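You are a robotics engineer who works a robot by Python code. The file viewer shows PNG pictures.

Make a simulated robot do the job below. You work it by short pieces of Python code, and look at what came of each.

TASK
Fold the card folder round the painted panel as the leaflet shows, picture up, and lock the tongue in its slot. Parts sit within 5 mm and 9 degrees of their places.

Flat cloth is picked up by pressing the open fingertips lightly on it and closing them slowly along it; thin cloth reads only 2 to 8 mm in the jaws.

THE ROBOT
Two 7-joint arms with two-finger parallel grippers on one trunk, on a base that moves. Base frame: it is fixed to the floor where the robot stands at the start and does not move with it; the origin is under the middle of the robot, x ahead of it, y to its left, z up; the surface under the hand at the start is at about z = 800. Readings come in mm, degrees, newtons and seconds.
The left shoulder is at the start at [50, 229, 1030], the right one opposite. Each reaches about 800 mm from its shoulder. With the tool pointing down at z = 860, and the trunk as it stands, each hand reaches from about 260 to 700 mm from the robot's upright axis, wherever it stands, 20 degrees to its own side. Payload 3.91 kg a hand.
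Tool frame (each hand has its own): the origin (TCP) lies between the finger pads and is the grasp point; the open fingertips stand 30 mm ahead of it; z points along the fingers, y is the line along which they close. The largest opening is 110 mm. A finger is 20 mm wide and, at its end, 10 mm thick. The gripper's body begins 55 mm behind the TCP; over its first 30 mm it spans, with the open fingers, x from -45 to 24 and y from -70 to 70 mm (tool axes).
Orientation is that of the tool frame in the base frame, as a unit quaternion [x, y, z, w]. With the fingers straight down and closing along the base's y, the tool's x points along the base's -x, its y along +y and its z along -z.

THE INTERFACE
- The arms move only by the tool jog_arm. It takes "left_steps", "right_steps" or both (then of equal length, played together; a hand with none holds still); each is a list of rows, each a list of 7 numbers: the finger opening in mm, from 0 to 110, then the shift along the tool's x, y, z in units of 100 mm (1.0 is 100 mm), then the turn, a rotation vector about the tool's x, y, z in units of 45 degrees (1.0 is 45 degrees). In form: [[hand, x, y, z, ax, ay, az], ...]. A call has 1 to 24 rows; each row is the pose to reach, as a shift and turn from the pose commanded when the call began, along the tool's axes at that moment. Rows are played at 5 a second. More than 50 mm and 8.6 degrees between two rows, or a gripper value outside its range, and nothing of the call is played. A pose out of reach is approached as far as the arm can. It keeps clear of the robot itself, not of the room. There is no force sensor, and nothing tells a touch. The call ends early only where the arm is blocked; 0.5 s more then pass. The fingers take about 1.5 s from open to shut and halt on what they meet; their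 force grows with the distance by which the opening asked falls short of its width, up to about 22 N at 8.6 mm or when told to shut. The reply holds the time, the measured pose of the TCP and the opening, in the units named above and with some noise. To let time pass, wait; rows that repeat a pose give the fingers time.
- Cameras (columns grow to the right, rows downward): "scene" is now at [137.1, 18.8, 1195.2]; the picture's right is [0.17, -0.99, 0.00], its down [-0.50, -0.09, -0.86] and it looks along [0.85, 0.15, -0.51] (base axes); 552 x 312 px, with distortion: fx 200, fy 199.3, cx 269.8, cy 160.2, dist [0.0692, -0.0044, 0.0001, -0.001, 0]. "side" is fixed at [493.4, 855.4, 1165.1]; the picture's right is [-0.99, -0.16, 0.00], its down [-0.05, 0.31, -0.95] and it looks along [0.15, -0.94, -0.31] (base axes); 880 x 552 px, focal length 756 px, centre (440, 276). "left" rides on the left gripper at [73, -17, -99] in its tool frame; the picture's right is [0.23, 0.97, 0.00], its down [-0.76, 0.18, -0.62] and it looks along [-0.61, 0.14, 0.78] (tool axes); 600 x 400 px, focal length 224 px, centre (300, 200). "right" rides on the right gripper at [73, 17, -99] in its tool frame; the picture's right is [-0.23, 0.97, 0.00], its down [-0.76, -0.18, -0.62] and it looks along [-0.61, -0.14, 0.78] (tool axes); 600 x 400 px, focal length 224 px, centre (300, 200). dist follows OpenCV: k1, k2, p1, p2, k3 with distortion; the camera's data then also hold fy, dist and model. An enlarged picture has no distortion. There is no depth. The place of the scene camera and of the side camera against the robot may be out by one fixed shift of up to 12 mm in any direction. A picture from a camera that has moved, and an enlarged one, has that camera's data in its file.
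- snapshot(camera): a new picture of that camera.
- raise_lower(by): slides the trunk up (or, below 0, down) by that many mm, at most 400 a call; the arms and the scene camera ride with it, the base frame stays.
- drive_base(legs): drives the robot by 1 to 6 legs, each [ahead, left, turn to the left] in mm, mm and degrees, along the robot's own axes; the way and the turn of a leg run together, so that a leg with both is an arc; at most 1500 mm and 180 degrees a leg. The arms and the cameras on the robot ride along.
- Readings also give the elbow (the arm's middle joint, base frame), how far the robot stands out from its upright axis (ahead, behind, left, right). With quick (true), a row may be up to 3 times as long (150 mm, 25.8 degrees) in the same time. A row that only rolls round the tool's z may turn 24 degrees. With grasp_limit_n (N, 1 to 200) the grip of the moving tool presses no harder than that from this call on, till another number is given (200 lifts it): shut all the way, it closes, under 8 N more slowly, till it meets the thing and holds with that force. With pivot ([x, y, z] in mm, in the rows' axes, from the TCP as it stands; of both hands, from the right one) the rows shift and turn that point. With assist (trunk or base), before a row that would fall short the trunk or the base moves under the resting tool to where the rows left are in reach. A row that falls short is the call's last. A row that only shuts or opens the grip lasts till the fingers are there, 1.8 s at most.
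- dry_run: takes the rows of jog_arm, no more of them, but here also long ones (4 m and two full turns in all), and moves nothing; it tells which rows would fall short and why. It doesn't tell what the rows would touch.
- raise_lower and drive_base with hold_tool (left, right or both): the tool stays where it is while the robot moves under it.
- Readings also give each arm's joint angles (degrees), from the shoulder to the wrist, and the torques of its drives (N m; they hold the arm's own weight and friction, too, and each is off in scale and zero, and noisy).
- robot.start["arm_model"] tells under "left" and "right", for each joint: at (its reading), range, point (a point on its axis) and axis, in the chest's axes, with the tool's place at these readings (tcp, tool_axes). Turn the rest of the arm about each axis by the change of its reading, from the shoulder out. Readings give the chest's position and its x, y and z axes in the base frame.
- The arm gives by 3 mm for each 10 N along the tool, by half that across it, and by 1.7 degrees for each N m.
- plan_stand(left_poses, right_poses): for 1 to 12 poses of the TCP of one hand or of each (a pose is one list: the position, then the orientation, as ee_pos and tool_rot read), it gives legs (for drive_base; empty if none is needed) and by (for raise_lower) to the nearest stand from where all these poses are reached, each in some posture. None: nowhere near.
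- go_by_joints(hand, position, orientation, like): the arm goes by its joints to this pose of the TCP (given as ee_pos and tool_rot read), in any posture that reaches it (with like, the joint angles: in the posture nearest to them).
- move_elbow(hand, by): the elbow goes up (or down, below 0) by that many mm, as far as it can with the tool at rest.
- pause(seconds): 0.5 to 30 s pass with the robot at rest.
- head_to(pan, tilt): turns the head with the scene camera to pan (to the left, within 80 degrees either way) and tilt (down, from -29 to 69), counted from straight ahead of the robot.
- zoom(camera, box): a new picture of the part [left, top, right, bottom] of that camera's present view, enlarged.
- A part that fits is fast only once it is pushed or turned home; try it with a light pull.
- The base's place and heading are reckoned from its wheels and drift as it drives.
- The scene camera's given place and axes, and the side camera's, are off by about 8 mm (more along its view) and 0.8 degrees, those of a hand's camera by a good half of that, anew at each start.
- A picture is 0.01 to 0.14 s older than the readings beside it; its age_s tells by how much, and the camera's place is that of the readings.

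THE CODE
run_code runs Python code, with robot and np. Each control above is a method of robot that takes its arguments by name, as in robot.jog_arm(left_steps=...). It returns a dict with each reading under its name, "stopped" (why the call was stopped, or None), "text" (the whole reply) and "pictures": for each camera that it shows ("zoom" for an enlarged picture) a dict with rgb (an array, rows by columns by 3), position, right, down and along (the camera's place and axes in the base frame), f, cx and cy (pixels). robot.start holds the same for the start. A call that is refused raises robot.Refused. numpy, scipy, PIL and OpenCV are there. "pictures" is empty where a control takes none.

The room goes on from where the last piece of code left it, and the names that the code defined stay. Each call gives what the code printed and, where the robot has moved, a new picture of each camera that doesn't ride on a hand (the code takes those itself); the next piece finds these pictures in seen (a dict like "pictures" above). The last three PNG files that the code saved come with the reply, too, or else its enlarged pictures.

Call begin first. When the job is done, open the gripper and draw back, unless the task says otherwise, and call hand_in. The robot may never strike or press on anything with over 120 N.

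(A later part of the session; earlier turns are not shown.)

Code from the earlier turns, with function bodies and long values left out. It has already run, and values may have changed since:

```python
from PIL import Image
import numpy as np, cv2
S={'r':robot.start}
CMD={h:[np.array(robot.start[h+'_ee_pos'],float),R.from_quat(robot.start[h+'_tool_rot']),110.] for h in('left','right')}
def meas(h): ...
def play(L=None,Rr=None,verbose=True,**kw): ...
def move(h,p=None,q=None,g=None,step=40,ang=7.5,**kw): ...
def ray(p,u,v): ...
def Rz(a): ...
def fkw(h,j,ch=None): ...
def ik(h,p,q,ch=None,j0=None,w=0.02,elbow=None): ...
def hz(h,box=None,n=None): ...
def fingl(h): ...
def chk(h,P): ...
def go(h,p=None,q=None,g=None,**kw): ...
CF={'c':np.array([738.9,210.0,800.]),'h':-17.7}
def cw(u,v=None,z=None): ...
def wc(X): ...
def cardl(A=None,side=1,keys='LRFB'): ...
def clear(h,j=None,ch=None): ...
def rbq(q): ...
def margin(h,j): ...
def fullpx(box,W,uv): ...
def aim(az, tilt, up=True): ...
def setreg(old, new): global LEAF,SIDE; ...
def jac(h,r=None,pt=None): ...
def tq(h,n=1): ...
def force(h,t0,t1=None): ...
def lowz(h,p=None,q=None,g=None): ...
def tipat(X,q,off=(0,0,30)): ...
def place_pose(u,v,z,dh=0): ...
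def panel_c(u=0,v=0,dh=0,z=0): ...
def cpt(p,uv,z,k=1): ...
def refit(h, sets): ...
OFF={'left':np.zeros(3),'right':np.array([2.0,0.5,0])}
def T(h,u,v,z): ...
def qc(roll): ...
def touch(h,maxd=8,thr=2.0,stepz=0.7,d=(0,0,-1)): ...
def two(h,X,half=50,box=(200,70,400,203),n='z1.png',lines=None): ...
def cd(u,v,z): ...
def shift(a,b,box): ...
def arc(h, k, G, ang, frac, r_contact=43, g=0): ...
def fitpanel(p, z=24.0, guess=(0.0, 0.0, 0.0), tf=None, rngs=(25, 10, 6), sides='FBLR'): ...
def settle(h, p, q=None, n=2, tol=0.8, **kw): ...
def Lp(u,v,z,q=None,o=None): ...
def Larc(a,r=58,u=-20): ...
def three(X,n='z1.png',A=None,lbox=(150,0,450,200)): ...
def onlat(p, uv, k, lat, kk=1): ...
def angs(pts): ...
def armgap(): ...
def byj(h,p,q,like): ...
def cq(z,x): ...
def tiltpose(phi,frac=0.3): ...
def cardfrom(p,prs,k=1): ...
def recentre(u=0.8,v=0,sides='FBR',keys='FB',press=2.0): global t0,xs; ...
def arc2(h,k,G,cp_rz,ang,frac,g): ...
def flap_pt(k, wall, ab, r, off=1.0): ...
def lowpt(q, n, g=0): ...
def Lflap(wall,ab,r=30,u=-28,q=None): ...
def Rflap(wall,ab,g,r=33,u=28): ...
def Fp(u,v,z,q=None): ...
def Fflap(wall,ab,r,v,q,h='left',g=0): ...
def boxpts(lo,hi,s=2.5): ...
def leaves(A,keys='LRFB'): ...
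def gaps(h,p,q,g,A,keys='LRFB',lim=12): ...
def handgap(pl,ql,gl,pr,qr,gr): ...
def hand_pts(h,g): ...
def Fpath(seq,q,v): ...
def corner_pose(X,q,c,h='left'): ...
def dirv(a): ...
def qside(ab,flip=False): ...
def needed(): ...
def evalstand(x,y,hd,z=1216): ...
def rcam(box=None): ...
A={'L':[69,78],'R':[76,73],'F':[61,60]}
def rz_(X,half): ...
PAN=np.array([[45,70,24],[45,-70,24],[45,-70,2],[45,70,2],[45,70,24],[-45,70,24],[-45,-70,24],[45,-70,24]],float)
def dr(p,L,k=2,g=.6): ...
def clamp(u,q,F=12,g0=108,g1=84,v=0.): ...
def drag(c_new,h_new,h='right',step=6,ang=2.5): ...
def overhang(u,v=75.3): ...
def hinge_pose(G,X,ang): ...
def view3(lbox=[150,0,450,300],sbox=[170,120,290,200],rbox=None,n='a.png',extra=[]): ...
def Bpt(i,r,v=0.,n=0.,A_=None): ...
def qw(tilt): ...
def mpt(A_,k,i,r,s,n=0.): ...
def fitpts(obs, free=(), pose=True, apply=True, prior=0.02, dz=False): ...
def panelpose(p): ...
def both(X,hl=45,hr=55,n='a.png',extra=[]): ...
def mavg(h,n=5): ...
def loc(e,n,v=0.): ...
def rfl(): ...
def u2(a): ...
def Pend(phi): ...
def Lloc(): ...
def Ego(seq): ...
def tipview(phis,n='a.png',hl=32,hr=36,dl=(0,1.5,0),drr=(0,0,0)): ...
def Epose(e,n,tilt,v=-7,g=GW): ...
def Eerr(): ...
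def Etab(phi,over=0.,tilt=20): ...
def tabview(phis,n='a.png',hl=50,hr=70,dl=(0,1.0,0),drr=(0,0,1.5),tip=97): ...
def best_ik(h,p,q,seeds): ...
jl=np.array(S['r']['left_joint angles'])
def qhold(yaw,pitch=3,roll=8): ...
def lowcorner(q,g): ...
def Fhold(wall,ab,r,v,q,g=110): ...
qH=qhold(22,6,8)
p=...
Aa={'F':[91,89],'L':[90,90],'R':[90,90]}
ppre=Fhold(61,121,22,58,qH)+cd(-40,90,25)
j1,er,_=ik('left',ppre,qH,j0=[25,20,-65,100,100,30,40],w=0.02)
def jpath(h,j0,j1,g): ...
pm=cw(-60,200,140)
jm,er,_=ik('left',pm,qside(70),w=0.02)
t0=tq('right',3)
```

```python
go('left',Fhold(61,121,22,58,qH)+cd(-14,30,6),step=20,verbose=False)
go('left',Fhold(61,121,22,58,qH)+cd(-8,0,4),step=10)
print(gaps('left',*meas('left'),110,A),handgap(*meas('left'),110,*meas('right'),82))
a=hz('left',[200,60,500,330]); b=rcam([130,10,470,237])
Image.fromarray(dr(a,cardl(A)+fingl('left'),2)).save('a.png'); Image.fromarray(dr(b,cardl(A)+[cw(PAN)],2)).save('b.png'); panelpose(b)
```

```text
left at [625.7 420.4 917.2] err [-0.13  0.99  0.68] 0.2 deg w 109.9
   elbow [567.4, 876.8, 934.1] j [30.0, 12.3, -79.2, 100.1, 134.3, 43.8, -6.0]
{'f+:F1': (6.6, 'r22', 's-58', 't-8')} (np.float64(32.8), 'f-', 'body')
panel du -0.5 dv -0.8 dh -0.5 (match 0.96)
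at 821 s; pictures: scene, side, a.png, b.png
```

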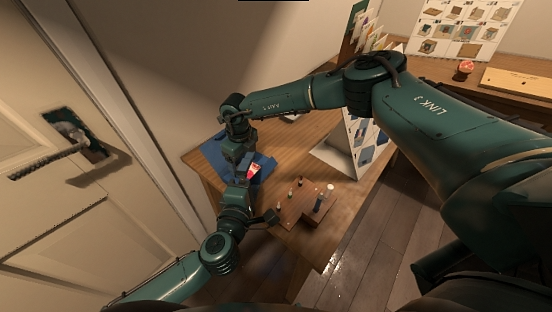

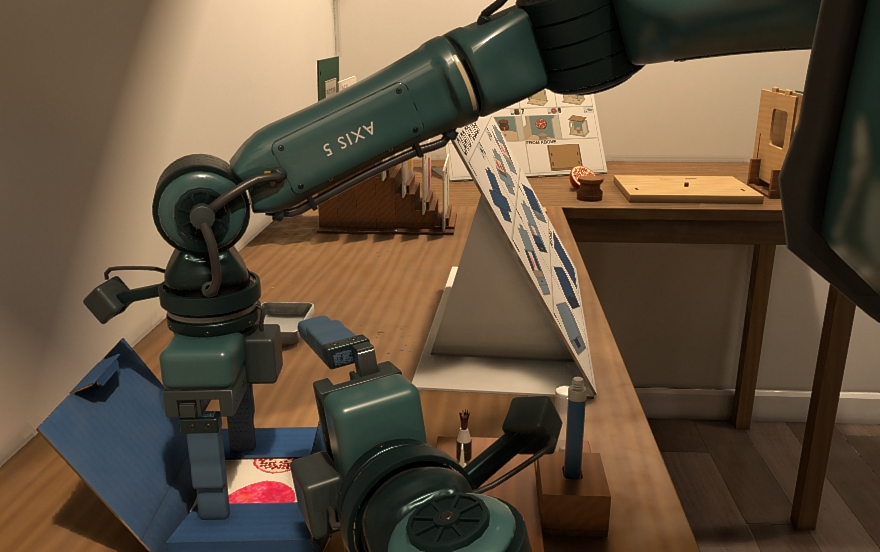

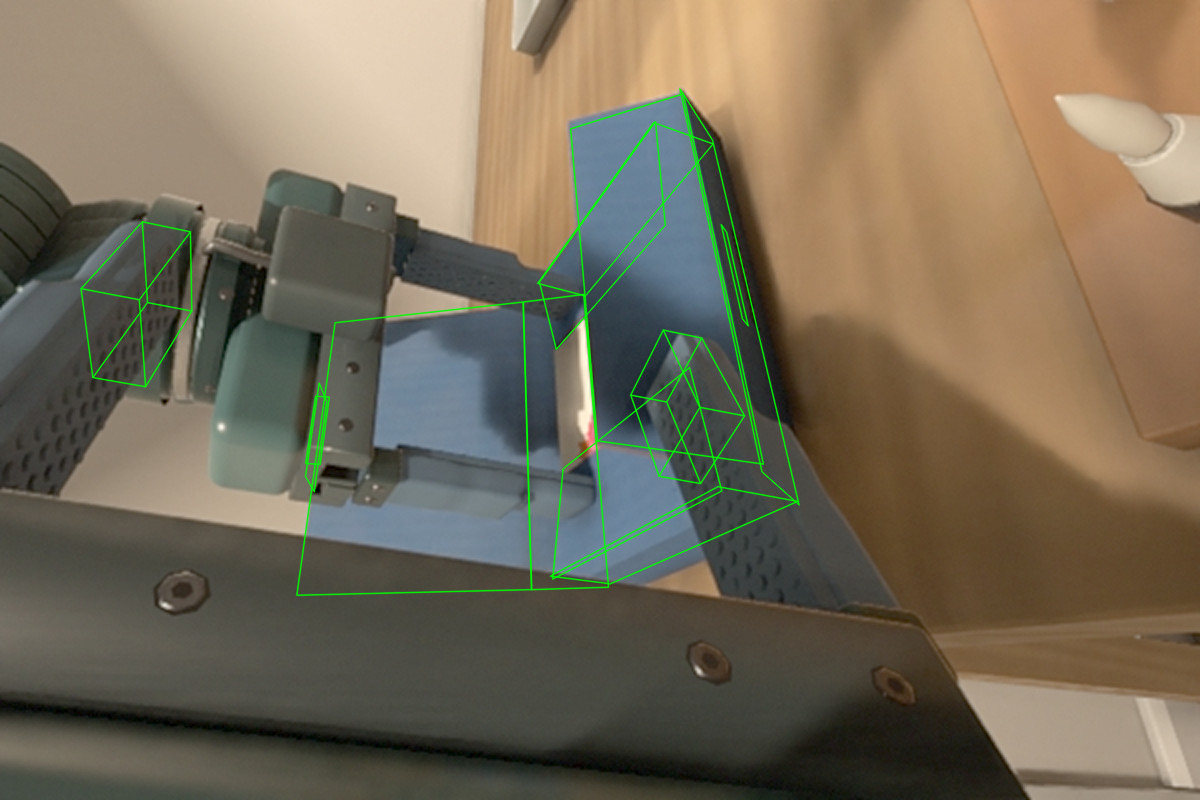

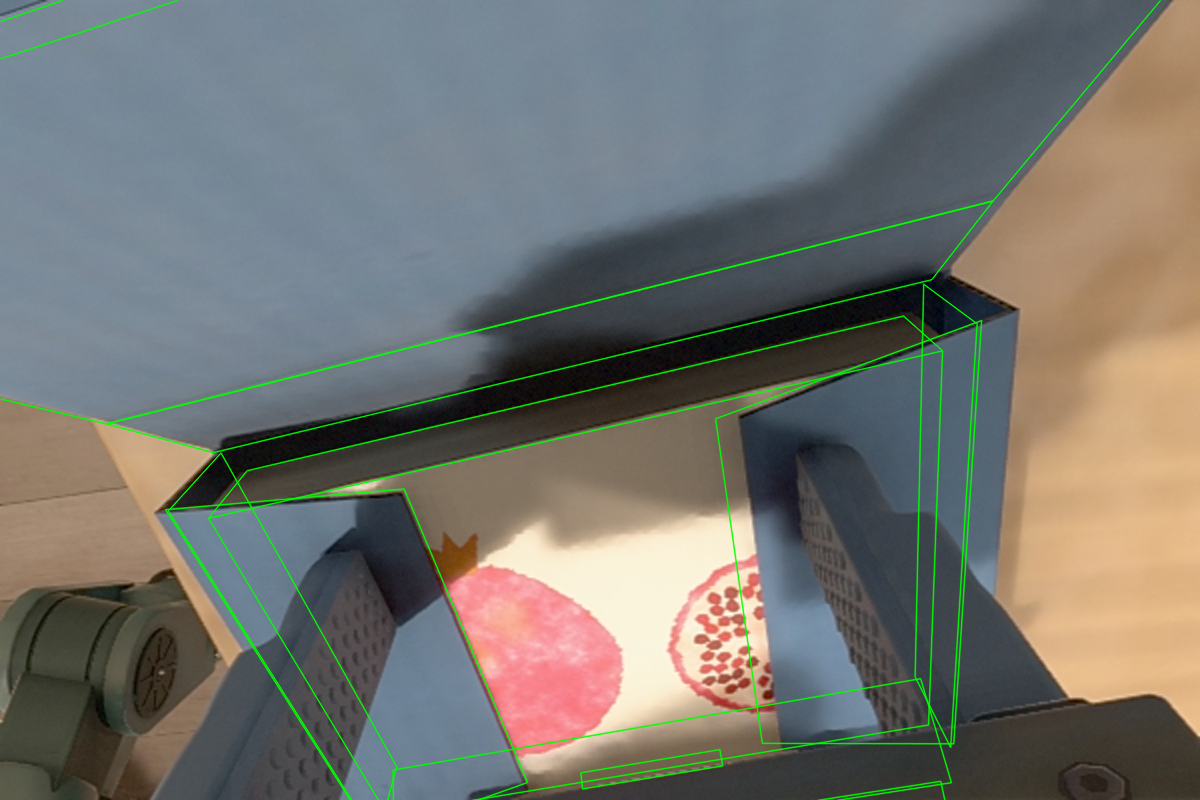

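```python
play(None,[(CMD['right'][0]+cd(-1.0,1.6,0),CMD['right'][1],78.6)]*2,verbose=False)
b=rcam([130,10,470,237]); Image.fromarray(dr(b,cardl(A)+[cw(PAN)],2)).save('b.png'); panelpose(b)
tl0=tq('left',3)
P=[(Fhold(w_,ab,22,58,qH),qH,110) for w_,ab in[(61,121),(65,129),(69,137),(73,145),(77,153),(81,161),(85,169),(88,175),(90,179)]]
print(chk('left',P)); play(P)
print('FL',Rz(-CF['h']).apply(force('left',tl0)).round(1),'FR',Rz(-CF['h']).apply(force('right',t0)).round(1),S['r']['left_joint angles'])
A['F']=[90,86]
a=hz('left',[200,60,500,330]); Image.fromarray(dr(a,cardl(A)+fingl('left'),2)).save('a.png')
```

```text
panel du -1.2 dv 1.2 dh -0.5 (match 0.95)
every row is in reach
left at [658.  424.9 896.7] err [-0.65 -0.82 -1.43] 0.6 deg w 109.4
FL [-5.1  2.   3.8] FR [ 1.2 -1.1  6. ] [31.1, 14.1, -77.9, 95.3, 131.7, 38.2, 0.1]
at 824 s; pictures: scene, side, b.png, a.png
```

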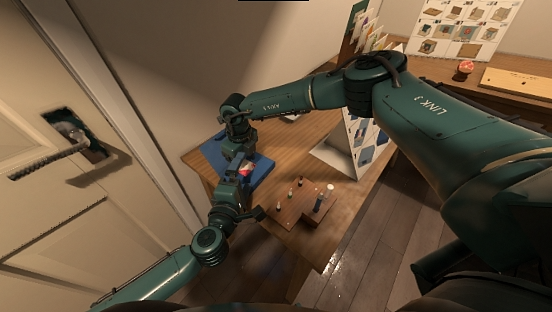

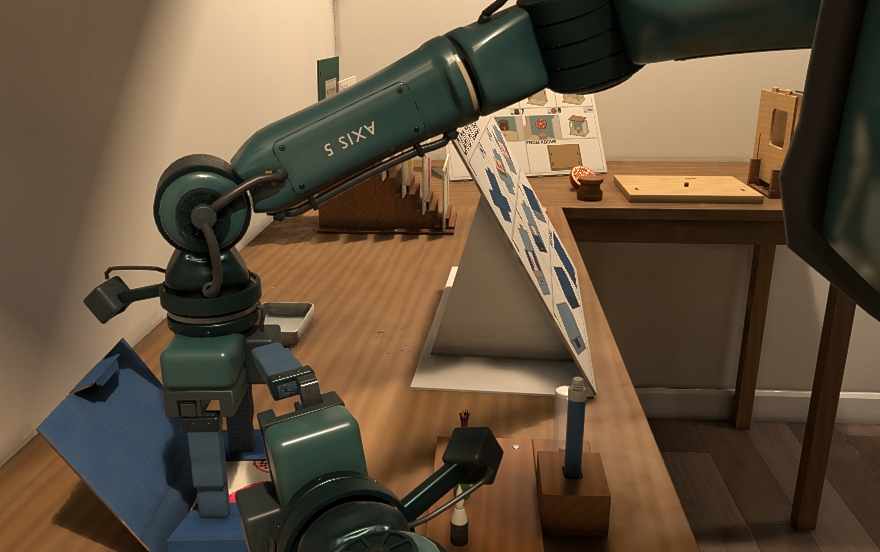

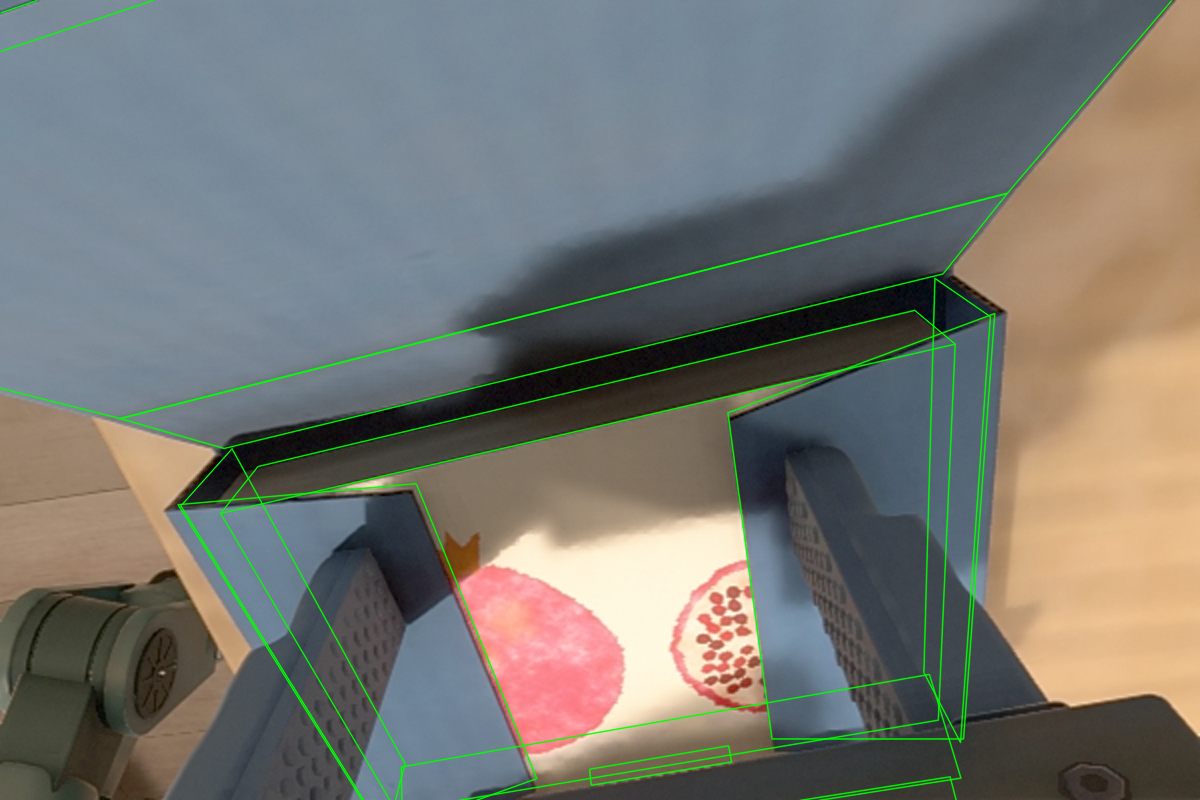

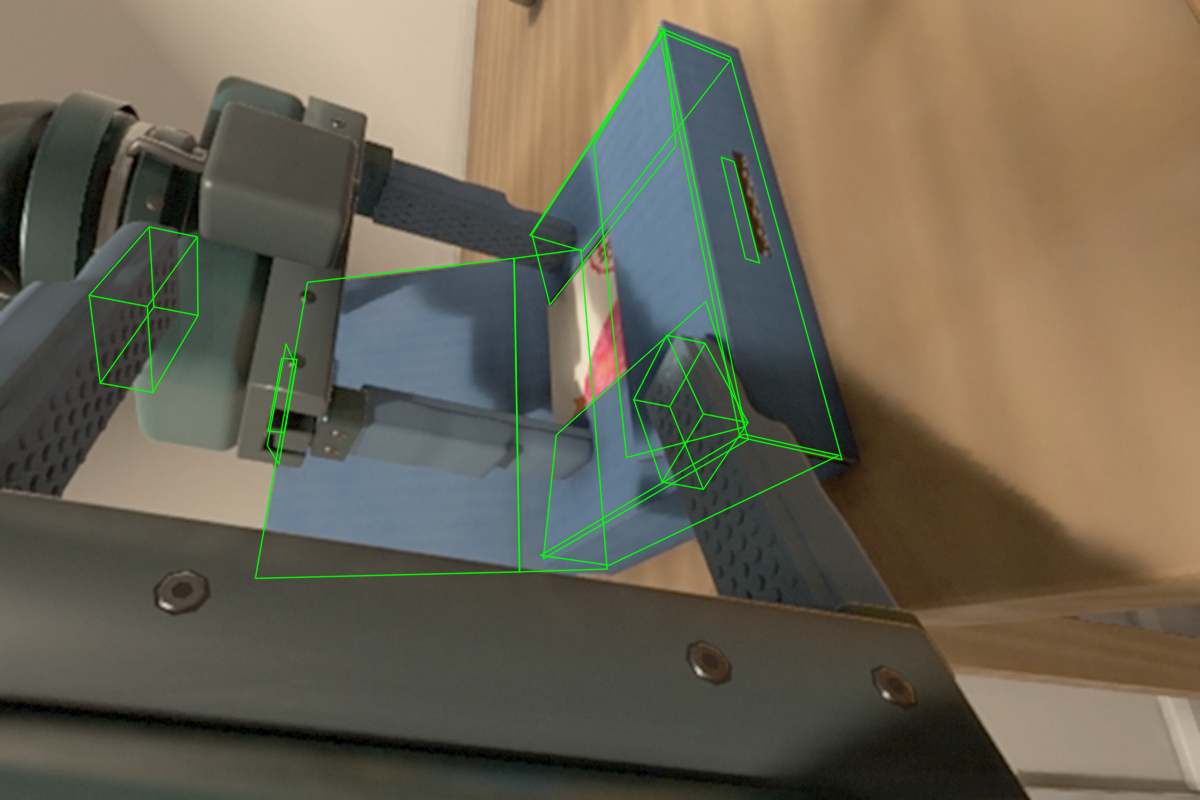

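```python
def FL(): return Rz(-CF['h']).apply(force('left',tl0,tq('left',3))).round(1)
def FR(): return Rz(-CF['h']).apply(force('right',t0,tq('right',3))).round(1)
def lc():
    p,q=meas('left'); return wc(p+q.apply(lowcorner(qH,110))).round(1)
for i in range(5):
    move('left',CMD['left'][0]+cd(-0.4,0,-1.5),verbose=False); f=FL(); print(f,lc())
    if f[2]>9: break
c0=CMD['right'][0].copy()
play(None,[(c0+[0,0,z],CMD['right'][1],78.6) for z in(3,6,9,13,20,35)],verbose=False)
print(FL(),lc())
A['F']=[91,88]; A['L']=[89,91]; A['R']=[88,92]
a=hz('left',[200,60,500,330]); Image.fromarray(dr(a,cardl(A,side=-1),2)).save('a.png')
b=rcam([130,10,470,237]); Image.fromarray(dr(b,cardl(A)+[cw(PAN)],2)).save('b.png'); panelpose(b)
```

```text
[-4.1  1.1  3.2] [-31.1  57.   30.2]
[-3.2  1.6  4.9] [-30.4  57.7  29.5]
[-2.4  2.7  6.5] [-30.5  57.9  28.7]
[-1.4  1.3  6.9] [-30.6  57.9  28.7]
[-1.2  1.6  9.3] [-31.5  57.5  27.7]
[-1.4  1.4  9.5] [-31.4  57.3  27.7]
panel du 9.0 dv 1.5 dh 0.5 (match 0.61)
at 835 s; pictures: scene, side, a.png, b.png
```

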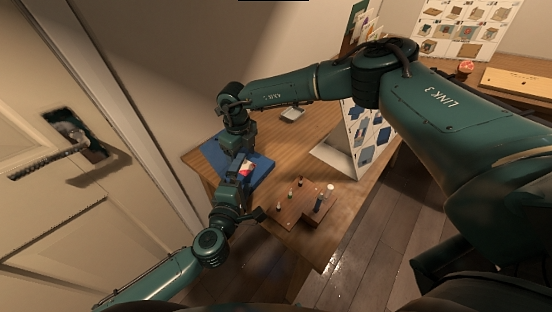

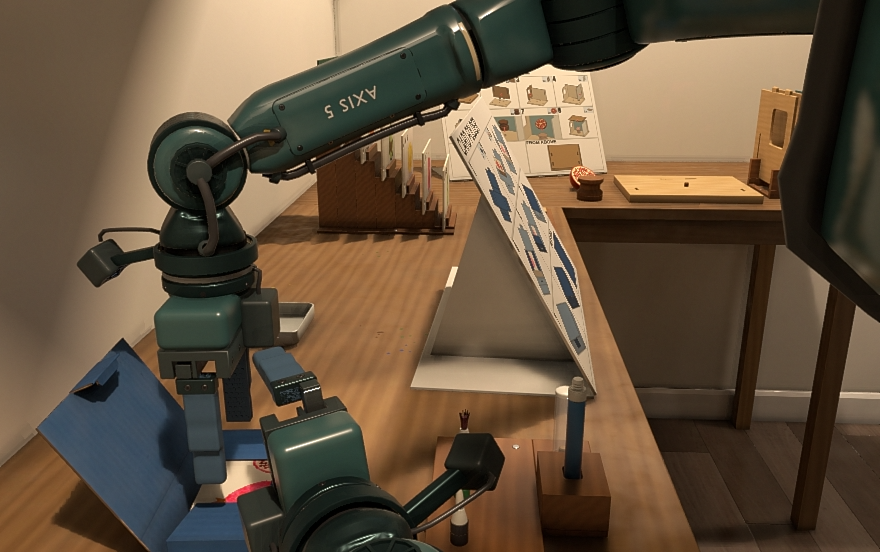

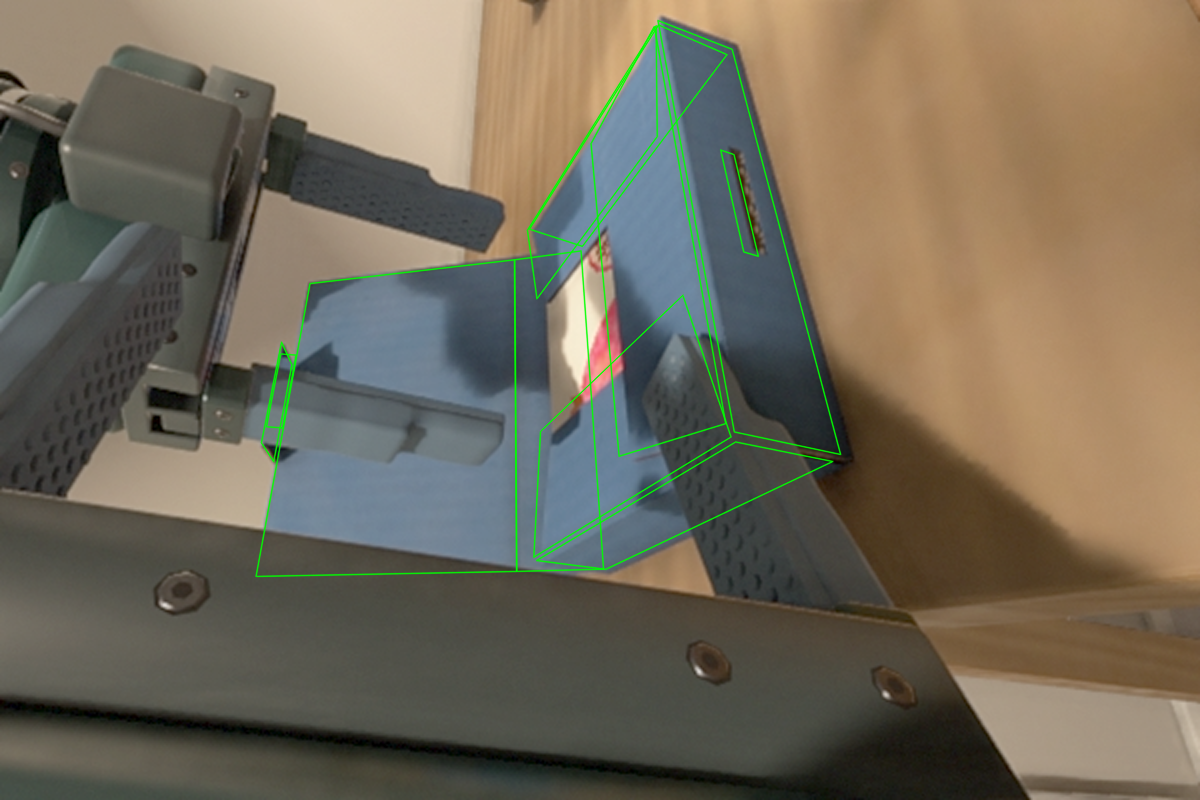

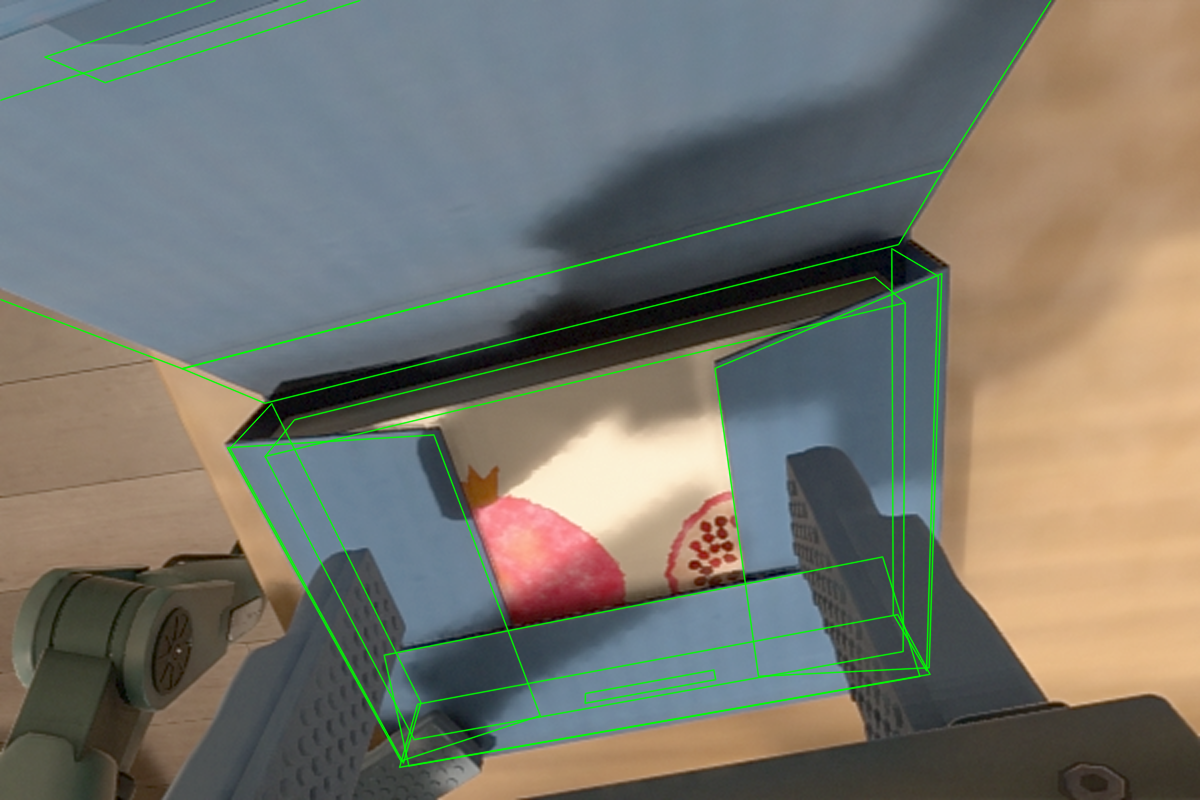

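```python
CF['c']=CF['c']+cd(0.6,0,0)
def qb(tilt): return cq(dirv(-90+tilt),[1,0,0])
def lidpush(w_,l_,tilt=15,v=-42,back=0.):
    Aa={'B':[w_,l_,100,97]}; ab=w_+l_; q=qb(tilt)
    if ab<90+tilt: X=Bpt(1,104.9,v,-1,Aa)+cd(*dirv(-90+tilt))*14; c=[-10,0,30]
    else: X=Bpt(1,91,v,-1,Aa); c=[-9,0,29]
    return X+OFF['right']-q.apply(c)-cd(*dirv(ab+90))*back,q
SEQ=[(57,1.5),(63,5),(70,10),(73,17),(76,25),(78,33),(80,41),(82,49),(84,57),(86,65),(87,72),(88,77)]
pl_,ql_=meas('left')
for w_,l_ in SEQ:
    p,q=lidpush(w_,l_); Aa=dict(A); Aa['B']=[w_,l_,100,97]
    H=np.vstack(list(hand_pts('right',0).values())); j,er,_=ik('right',p,q)
    print(w_,l_,wc(p+q.apply([0,0,30])).round(),gaps('right',p,q,0,Aa,'B',2),handgap(pl_,ql_,110,p,q,0),'xmax %.0f'%(q.apply(H)+p)[:,0].max(),round(er),min(v for k,v in clear('right',j).items() if k not in('camz','elbow')),gaps('left',pl_,ql_,110,Aa,'B',15))
```

```text
57 1.5 [138. -42. 105.] {'f+:B1': (0.0, 'r105', 's-48', 't-1'), 'f-:B1': (0.0, 'r105', 's-38', 't-1')} (np.float64(108.3), 'f-', 'body') xmax 930 0 148 {}
63 5 [120. -42. 115.] {'f+:B1': (-0.0, 'r105', 's-48', 't-1'), 'f-:B1': (-0.0, 'r105', 's-38', 't-1')} (np.float64(95.3), 'f-', 'body') xmax 912 0 140 {}
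70 10 [ 95. -42. 123.] {'f+:B1': (-0.0, 'r105', 's-44', 't-1'), 'f-:B1': (-0.0, 'r105', 's-34', 't-1')} (np.float64(77.9), 'f-', 'body') xmax 888 0 132 {}
73 17 [ 76. -42. 125.] {'f+:B1': (0.0, 'r105', 's-44', 't-1'), 'f-:B1': (-0.0, 'r105', 's-34', 't-1')} (np.float64(65.1), 'f-', 'body') xmax 868 0 127 {}
76 25 [ 54. -42. 124.] {'f+:B1': (-0.0, 'r105', 's-44', 't-1'), 'f-:B1': (-0.0, 'r105', 's-34', 't-1')} (np.float64(52.9), 'f-', 'body') xmax 847 0 123 {}
78 33 [ 36. -42. 118.] {'f+:B1': (-0.9, 'r90', 's-48', 't0'), 'f-:B1': (-0.9, 'r90', 's-38', 't0')} (np.float64(43.1), 'f-', 'body') xmax 829 0 117 {}
80 41 [ 21. -42. 112.] {'f+:B1': (-0.8, 'r90', 's-48', 't0'), 'f-:B1': (-0.8, 'r90', 's-38', 't0')} (np.float64(33.5), 'f-', 'body') xmax 814 0 114 {}
82 49 [  7. -42. 103.] {'f+:B1': (-0.7, 'r91', 's-48', 't0'), 'f-:B1': (-0.7, 'r91', 's-38', 't0')} (np.float64(26.8), 'f-', 'body') xmax 801 0 109 {}
84 57 [ -6. -42.  92.] {'f+:B1': (-0.6, 'r91', 's-48', 't0'), 'f-:B1': (-0.6, 'r91', 's-38', 't0')} (np.float64(20.6), 'f-', 'body') xmax 789 0 104 {}
86 65 [-16. -42.  79.] {'f+:B1': (-0.6, 'r91', 's-48', 't0'), 'f-:B1': (-0.6, 'r91', 's-38', 't0')} (np.float64(15.0), 'f-', 'body') xmax 779 0 100 {}
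87 72 [-22. -42.  67.] {'f+:B1': (-0.6, 'r91', 's-48', 't0'), 'f-:B1': (-0.6, 'r91', 's-38', 't0')} (np.float64(14.4), 'f-', 'body') xmax 773 0 97 {}
88 77 [-25. -42.  58.] {'f+:B1': (-0.6, 'r91', 's-48', 't0'), 'f-:B1': (-0.6, 'r91', 's-38', 't0')} (np.float64(14.3), 'f-', 'body') xmax 769 0 95 {}
at 835 s; pictures: none, as the robot has not moved
```

```python
go('right',T('right',28,-10,200),step=25,verbose=False)
move('right',g=0,verbose=False)
p,q=lidpush(57,1.5,v=-48,back=7)
go('right',p+[0,0,60],q,step=30,verbose=False)
go('right',p,q,step=15)
print(FL(),lc(),clear('right'))
t0=tq('right',3)
b=rcam([150,60,450,260]); Image.fromarray(dr(b,cardl(A,side=-1,keys='B')+rfl(),2)).save('b.png')
```

```text
right at [852.4 338.  931. ] err [-2.29  1.47  0.74] 0.4 deg w 0.0
   elbow [516.1, 304.7, 1168.4] j [85.6, 13.7, -100.9, 43.2, -83.7, 63.8, -1.8]
[-0.9  0.5  9.5] [-31.8  56.9  27.7] {'upper': 154, 'fore': 149, 'wrist': 240, 'body': 247, 'cam': 331, 'camz': 1022, 'elbow': array([ 511.,  300., 1171.])}
at 843 s; pictures: scene, side, b.png
```

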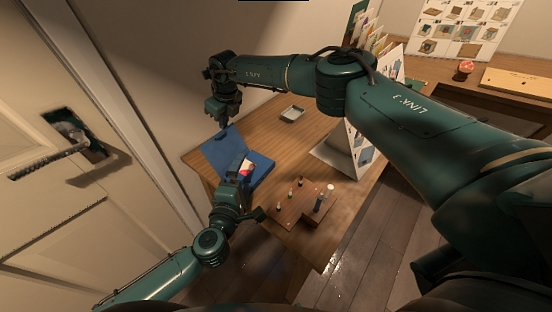

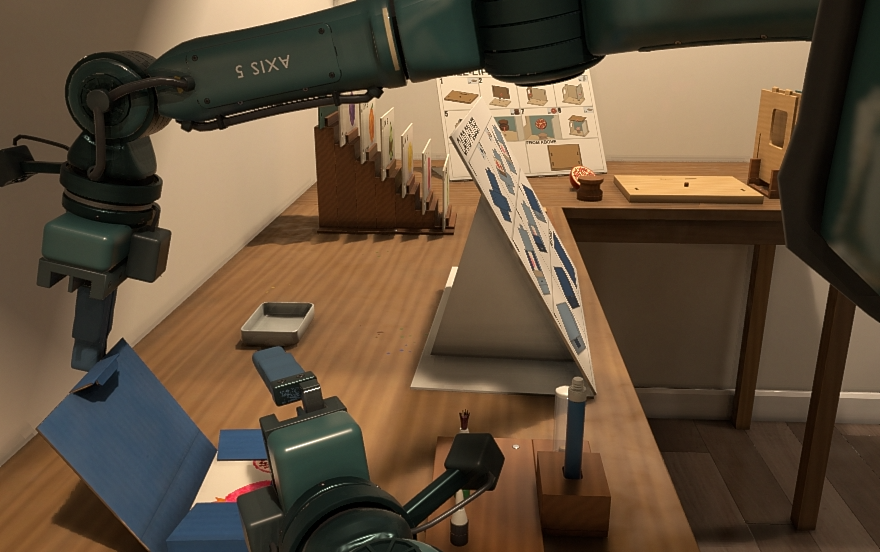

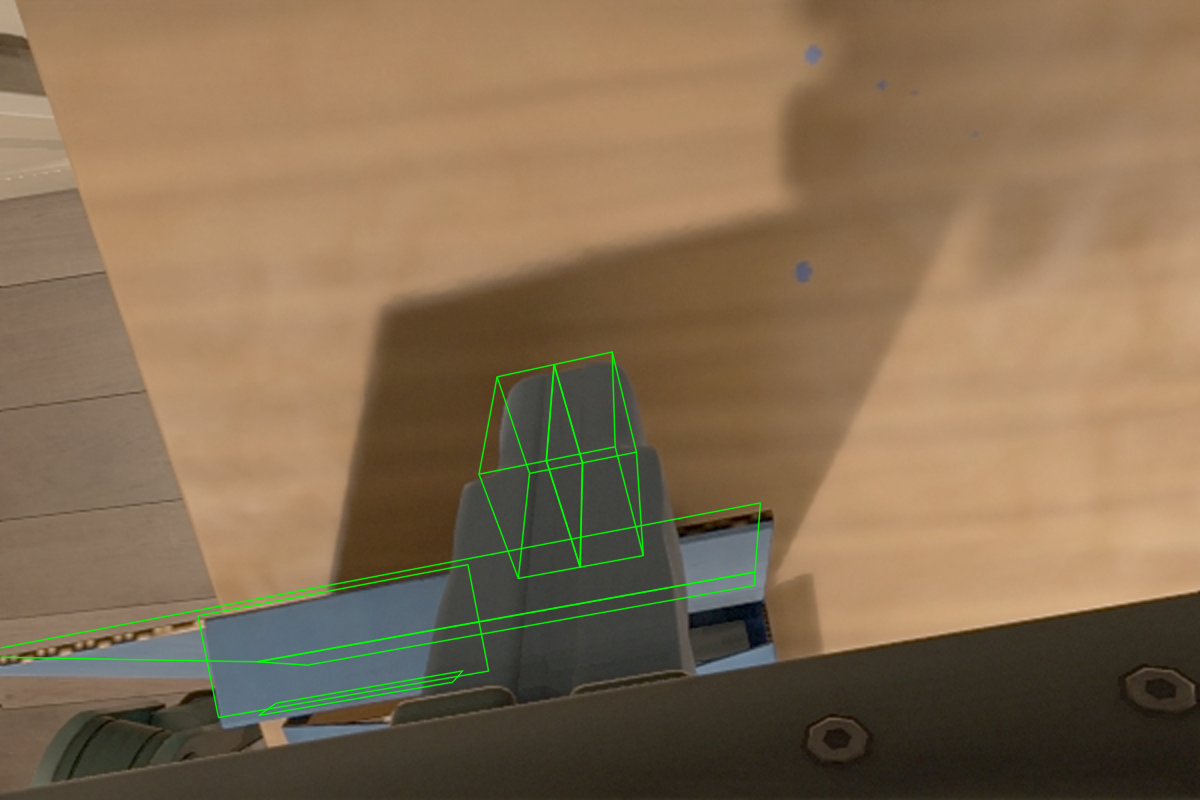

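```python
def dense(seq,n=2):
    seq=np.array(seq,float); t=np.linspace(0,len(seq)-1,(len(seq)-1)*n+1)
    return np.column_stack([np.interp(t,np.arange(len(seq)),seq[:,i]) for i in range(seq.shape[1])])
P=[(*lidpush(w_,l_,v=-48),0) for w_,l_ in dense(SEQ[:9])]
print(chk('right',P)); play(None,P)
print(FL(),lc(),FR(),clear('right'))
A['B']=[84,57,100,97]
a=hz('left',[200,60,500,330]); Image.fromarray(dr(a,cardl(A,side=-1,keys='FB'),2)).save('a.png')
b=rcam([150,60,450,260]); Image.fromarray(dr(b,cardl(A,side=-1,keys='FB'),2)).save('b.png')
```

```text
every row is in reach
right at [708.4 307.3 921.6] err [ 0.84 -0.94  1.38] 0.2 deg w 0.0
[-0.9  0.3  9.6] [-31.7  56.7  27.6] [-0.3 -1.1  2.3] {'upper': 186, 'fore': 101, 'wrist': 133, 'body': 128, 'cam': 200, 'camz': 1013, 'elbow': array([ 395.,  187., 1194.])}
at 848 s; pictures: scene, side, a.png, b.png
```

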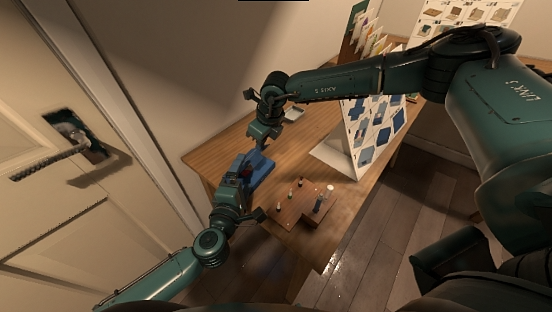

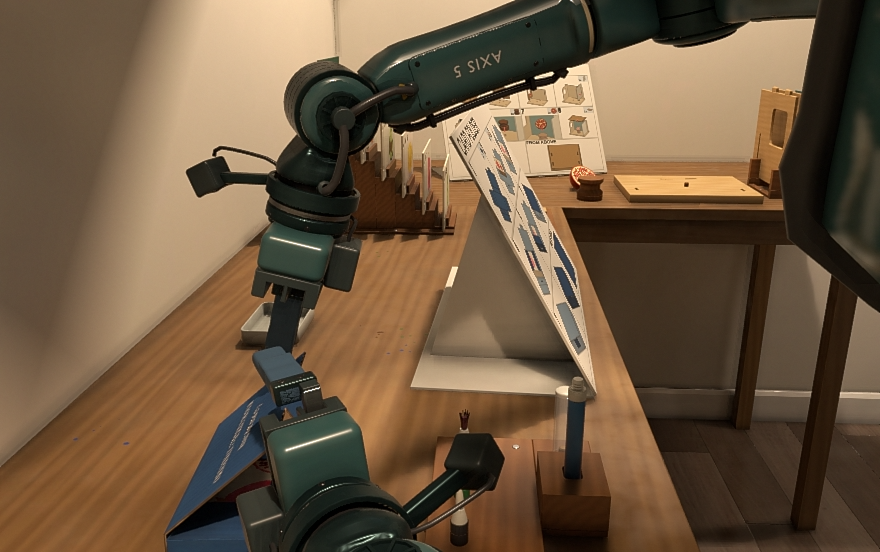

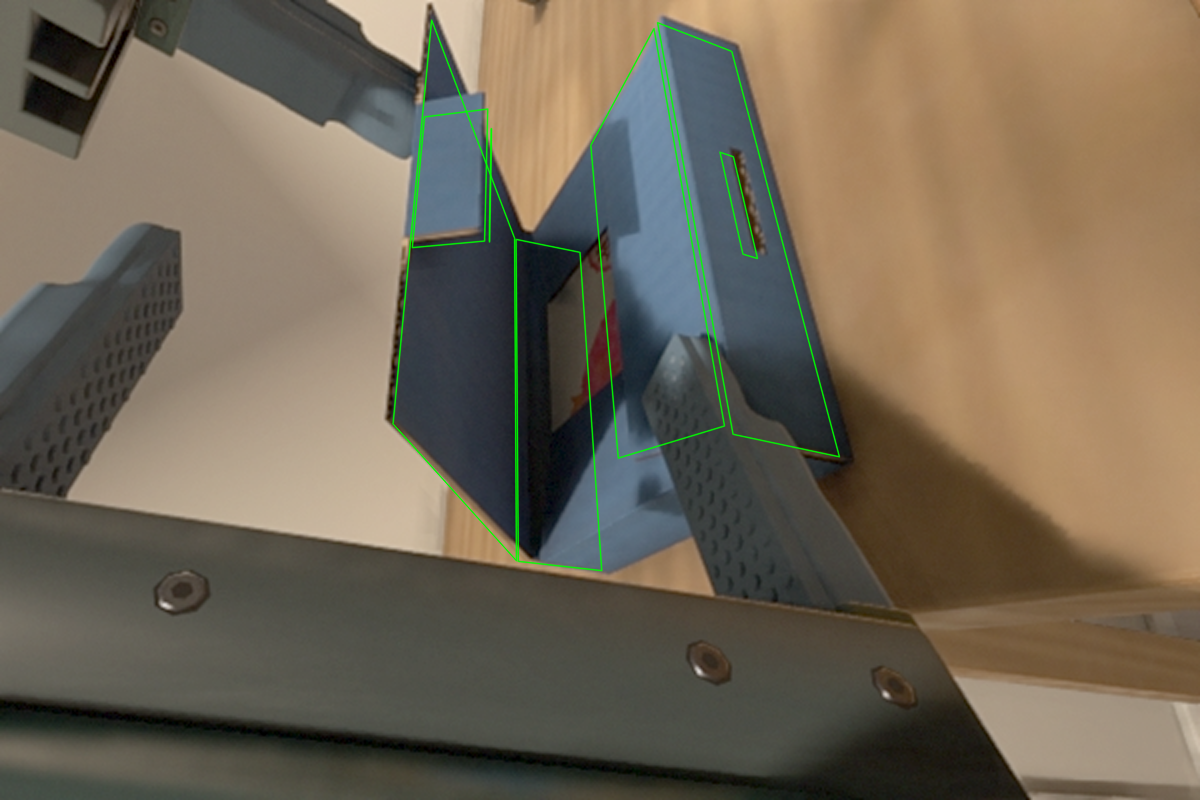

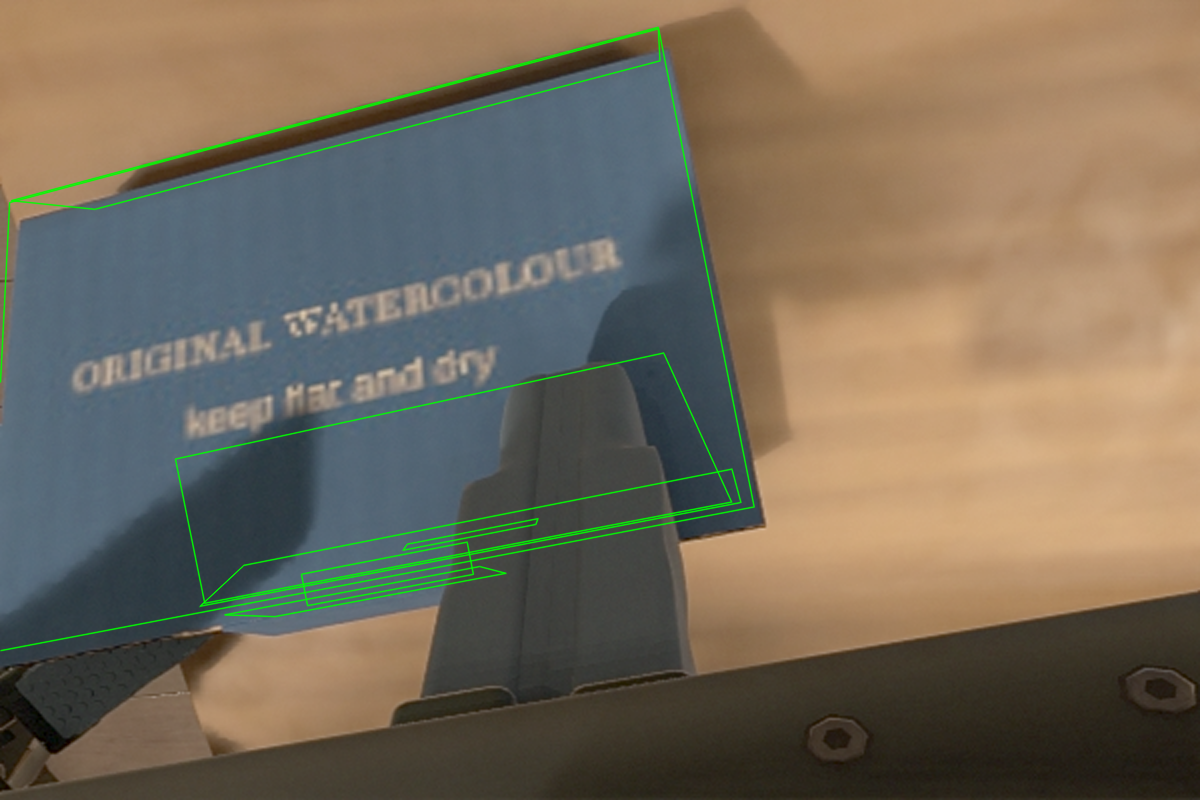

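```python
P=[(*lidpush(w_,l_,v=-48),0) for w_,l_ in dense([(84,57),(85,66),(85.5,73),(86,79)])]
print(chk('right',P)); play(None,P)
print(FL(),lc(),FR(),clear('right'))
A['B']=[90,75,100,97]
a=hz('left',[280,60,460,220]); Image.fromarray(dr(a,cardl(A,side=-1,keys='FB'),2)).save('a.png'); pa=a
b=rcam([150,60,450,260]); Image.fromarray(dr(b,cardl(A,side=-1,keys='FB'),2)).save('b.png'); pb=b
```

```text
every row is in reach
right at [689.1 304.  886.7] err [-0.16 -0.72 -0.08] 0.2 deg w 0.0
[-1.   0.6  9.6] [-31.7  56.7  27.7] [-0.7 -1.   3.3] {'upper': 187, 'fore': 91, 'wrist': 121, 'body': 123, 'cam': 192, 'camz': 980, 'elbow': array([ 387.,  182., 1184.])}
at 852 s; pictures: scene, side, a.png, b.png
```

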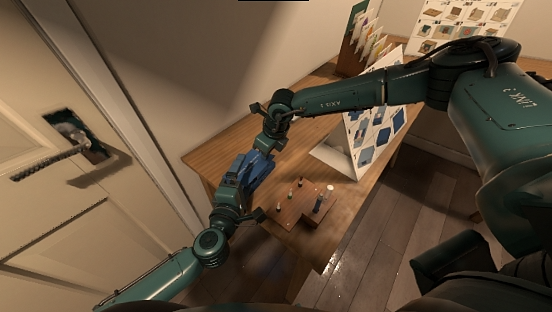

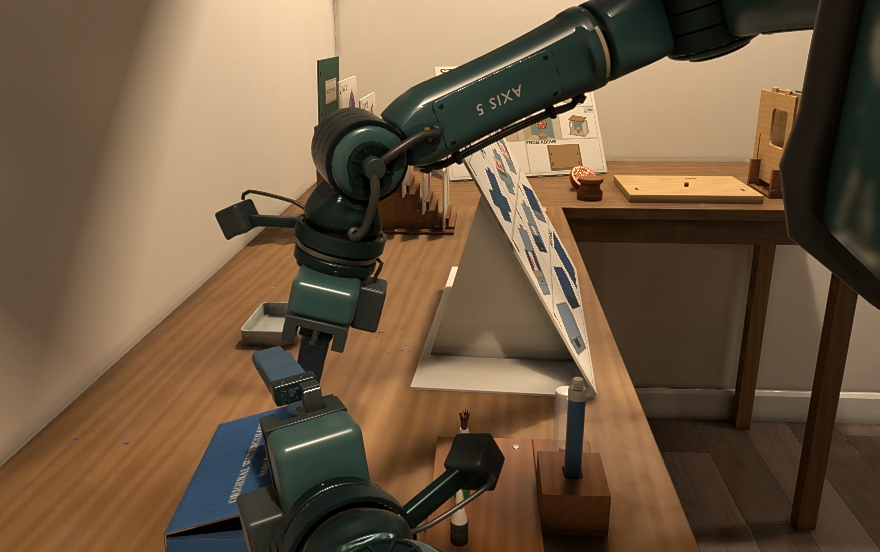

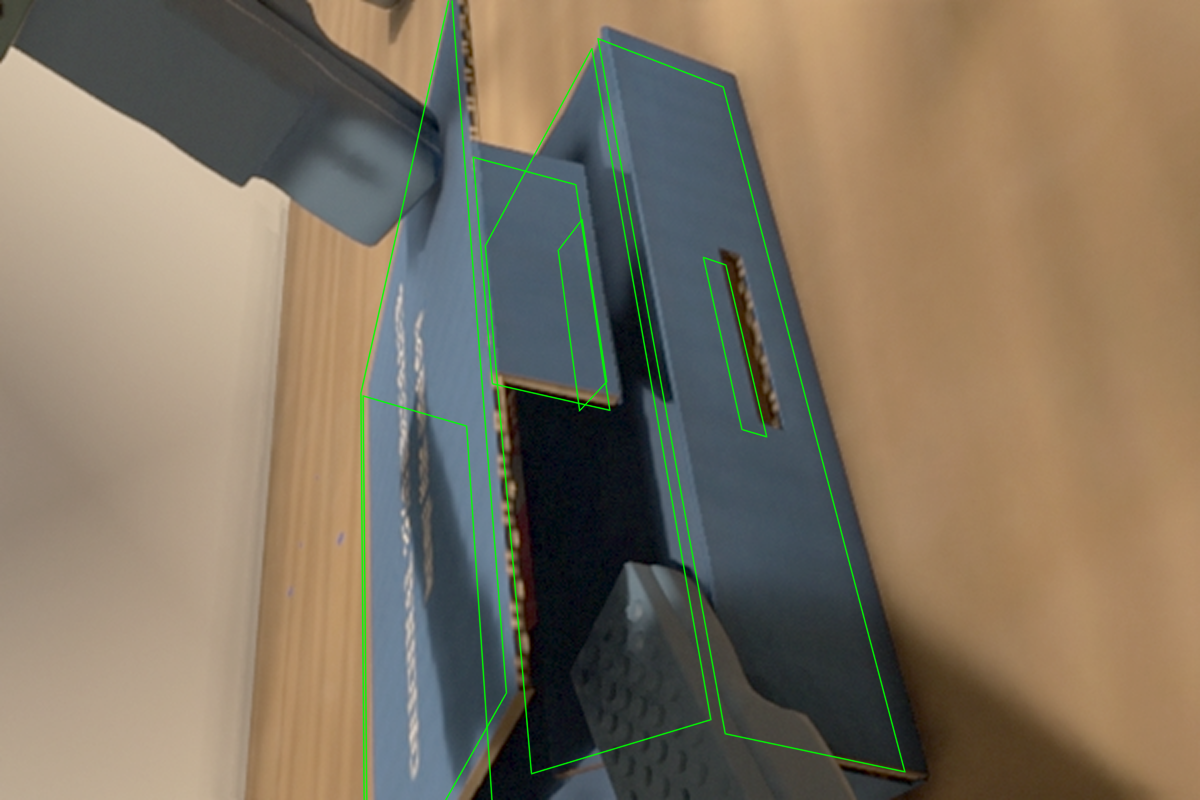

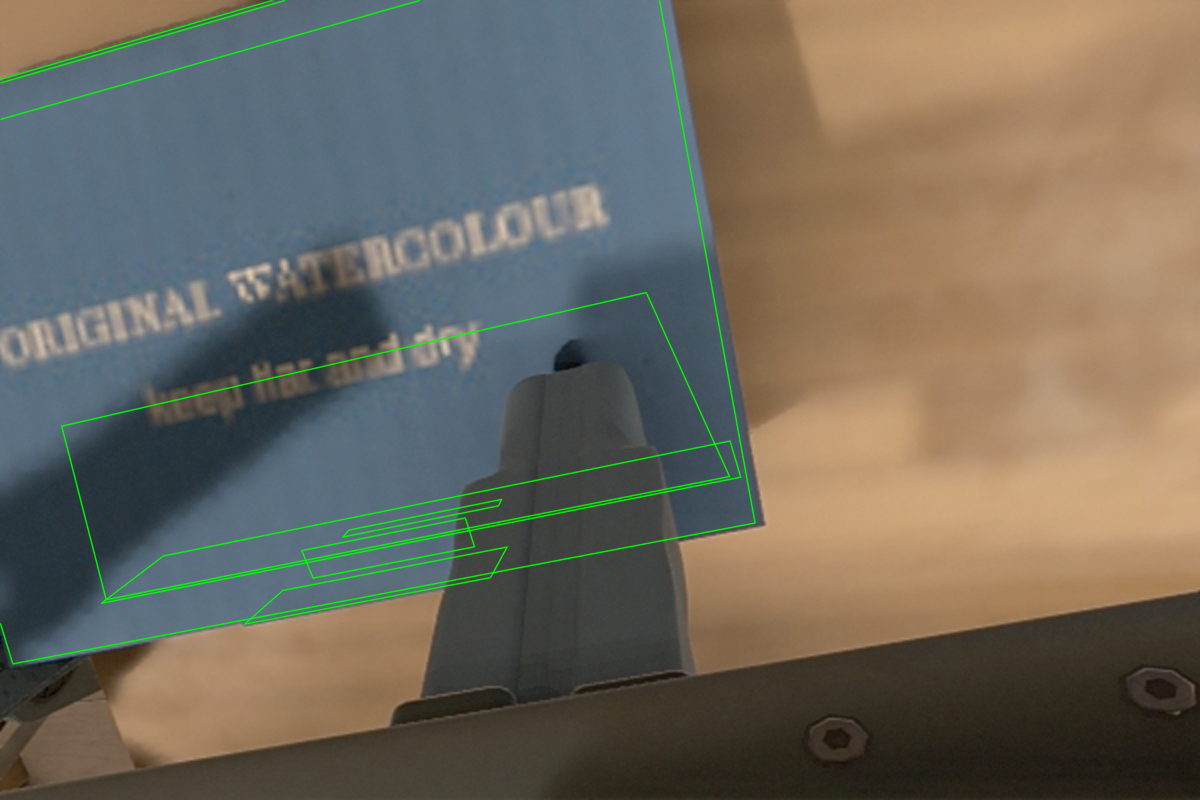

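```python
obsW=[(pa,2,(603,28),('F',0,'e','+',-1)),(pa,2,(735,75),('F',0,0,'+',-1)),(pa,2,(925,773),('F',0,0,'-',-1))]
x=fitpts(obsW,dz=True,apply=False,prior=0.05)
def onwall(p,uv,k,x):
    o,d=ray(p,(uv[0]+.5)/k,(uv[1]+.5)/k); c=CF['c']+cd(x[0],x[1],x[3]); Rm=Rz(-CF['h']-x[2]); o=Rm.apply(o-c); d=Rm.apply(d)
    return (o+d*(-52.0-o[0])/d[0]).round(1)
for uv in[(720,249),(742,253),(759,424),(782,429),(603,28),(735,75),(925,773),(680,405)]: print(uv,onwall(pa,uv,2,x))
P=[(*lidpush(w_,l_,v=-48),0) for w_,l_ in dense([(86,79),(82,74),(77,69),(72,64),(66,58),(60,52),(56,47)])]
print(chk('right',P)); play(None,P)
go('right',CMD['right'][0]+cd(8,0,40),step=15)
print(FL(),lc())
A['B']=[60,50,100,97]
b=rcam([150,60,450,260]); Image.fromarray(dr(b,cardl(A,side=-1,keys='FB'),2)).save('b.png')
a=hz('left',[200,60,500,330]); Image.fromarray(dr(a,cardl(A,side=-1,keys='FB'),2)).save('a.png')
```

```text
d [-3.37  1.98  0.07  0.75] {'L': [89, 91], 'R': [88, 92], 'F': [91, 88], 'B': [90, 75, 100, 97]}
res mm [[0.6, -0.3], [-0.6, 0.3], [0.0, 0.0]]
(720, 249) [-52.  -19.6  14.7]
(742, 253) [-52.  -20.7  10. ]
(759, 424) [-52.   19.6  15.2]
(782, 429) [-52.   19.1  10.8]
(603, 28) [-52.  -73.6  30.7]
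(735, 75) [-52.  -76.4   0.1]
(925, 773) [-52.   75.2   0.8]
(680, 405) [-52.   20.9  29.7]
every row is in reach
right at [771.7 320.5 948.8] err [-0.7  -0.21  1.67] 0.1 deg w 0.0
right at [779.8 322.2 988.6] err [-0.46 -0.02  1.47] 0.1 deg w 0.0
   elbow [447.9, 224.7, 1215.3] j [93.8, 32.2, -102.0, 74.6, -87.2, 66.5, 11.3]
[-0.8  0.   9.5] [-30.6  56.3  29.1]
at 858 s; pictures: scene, side, b.png, a.png
```

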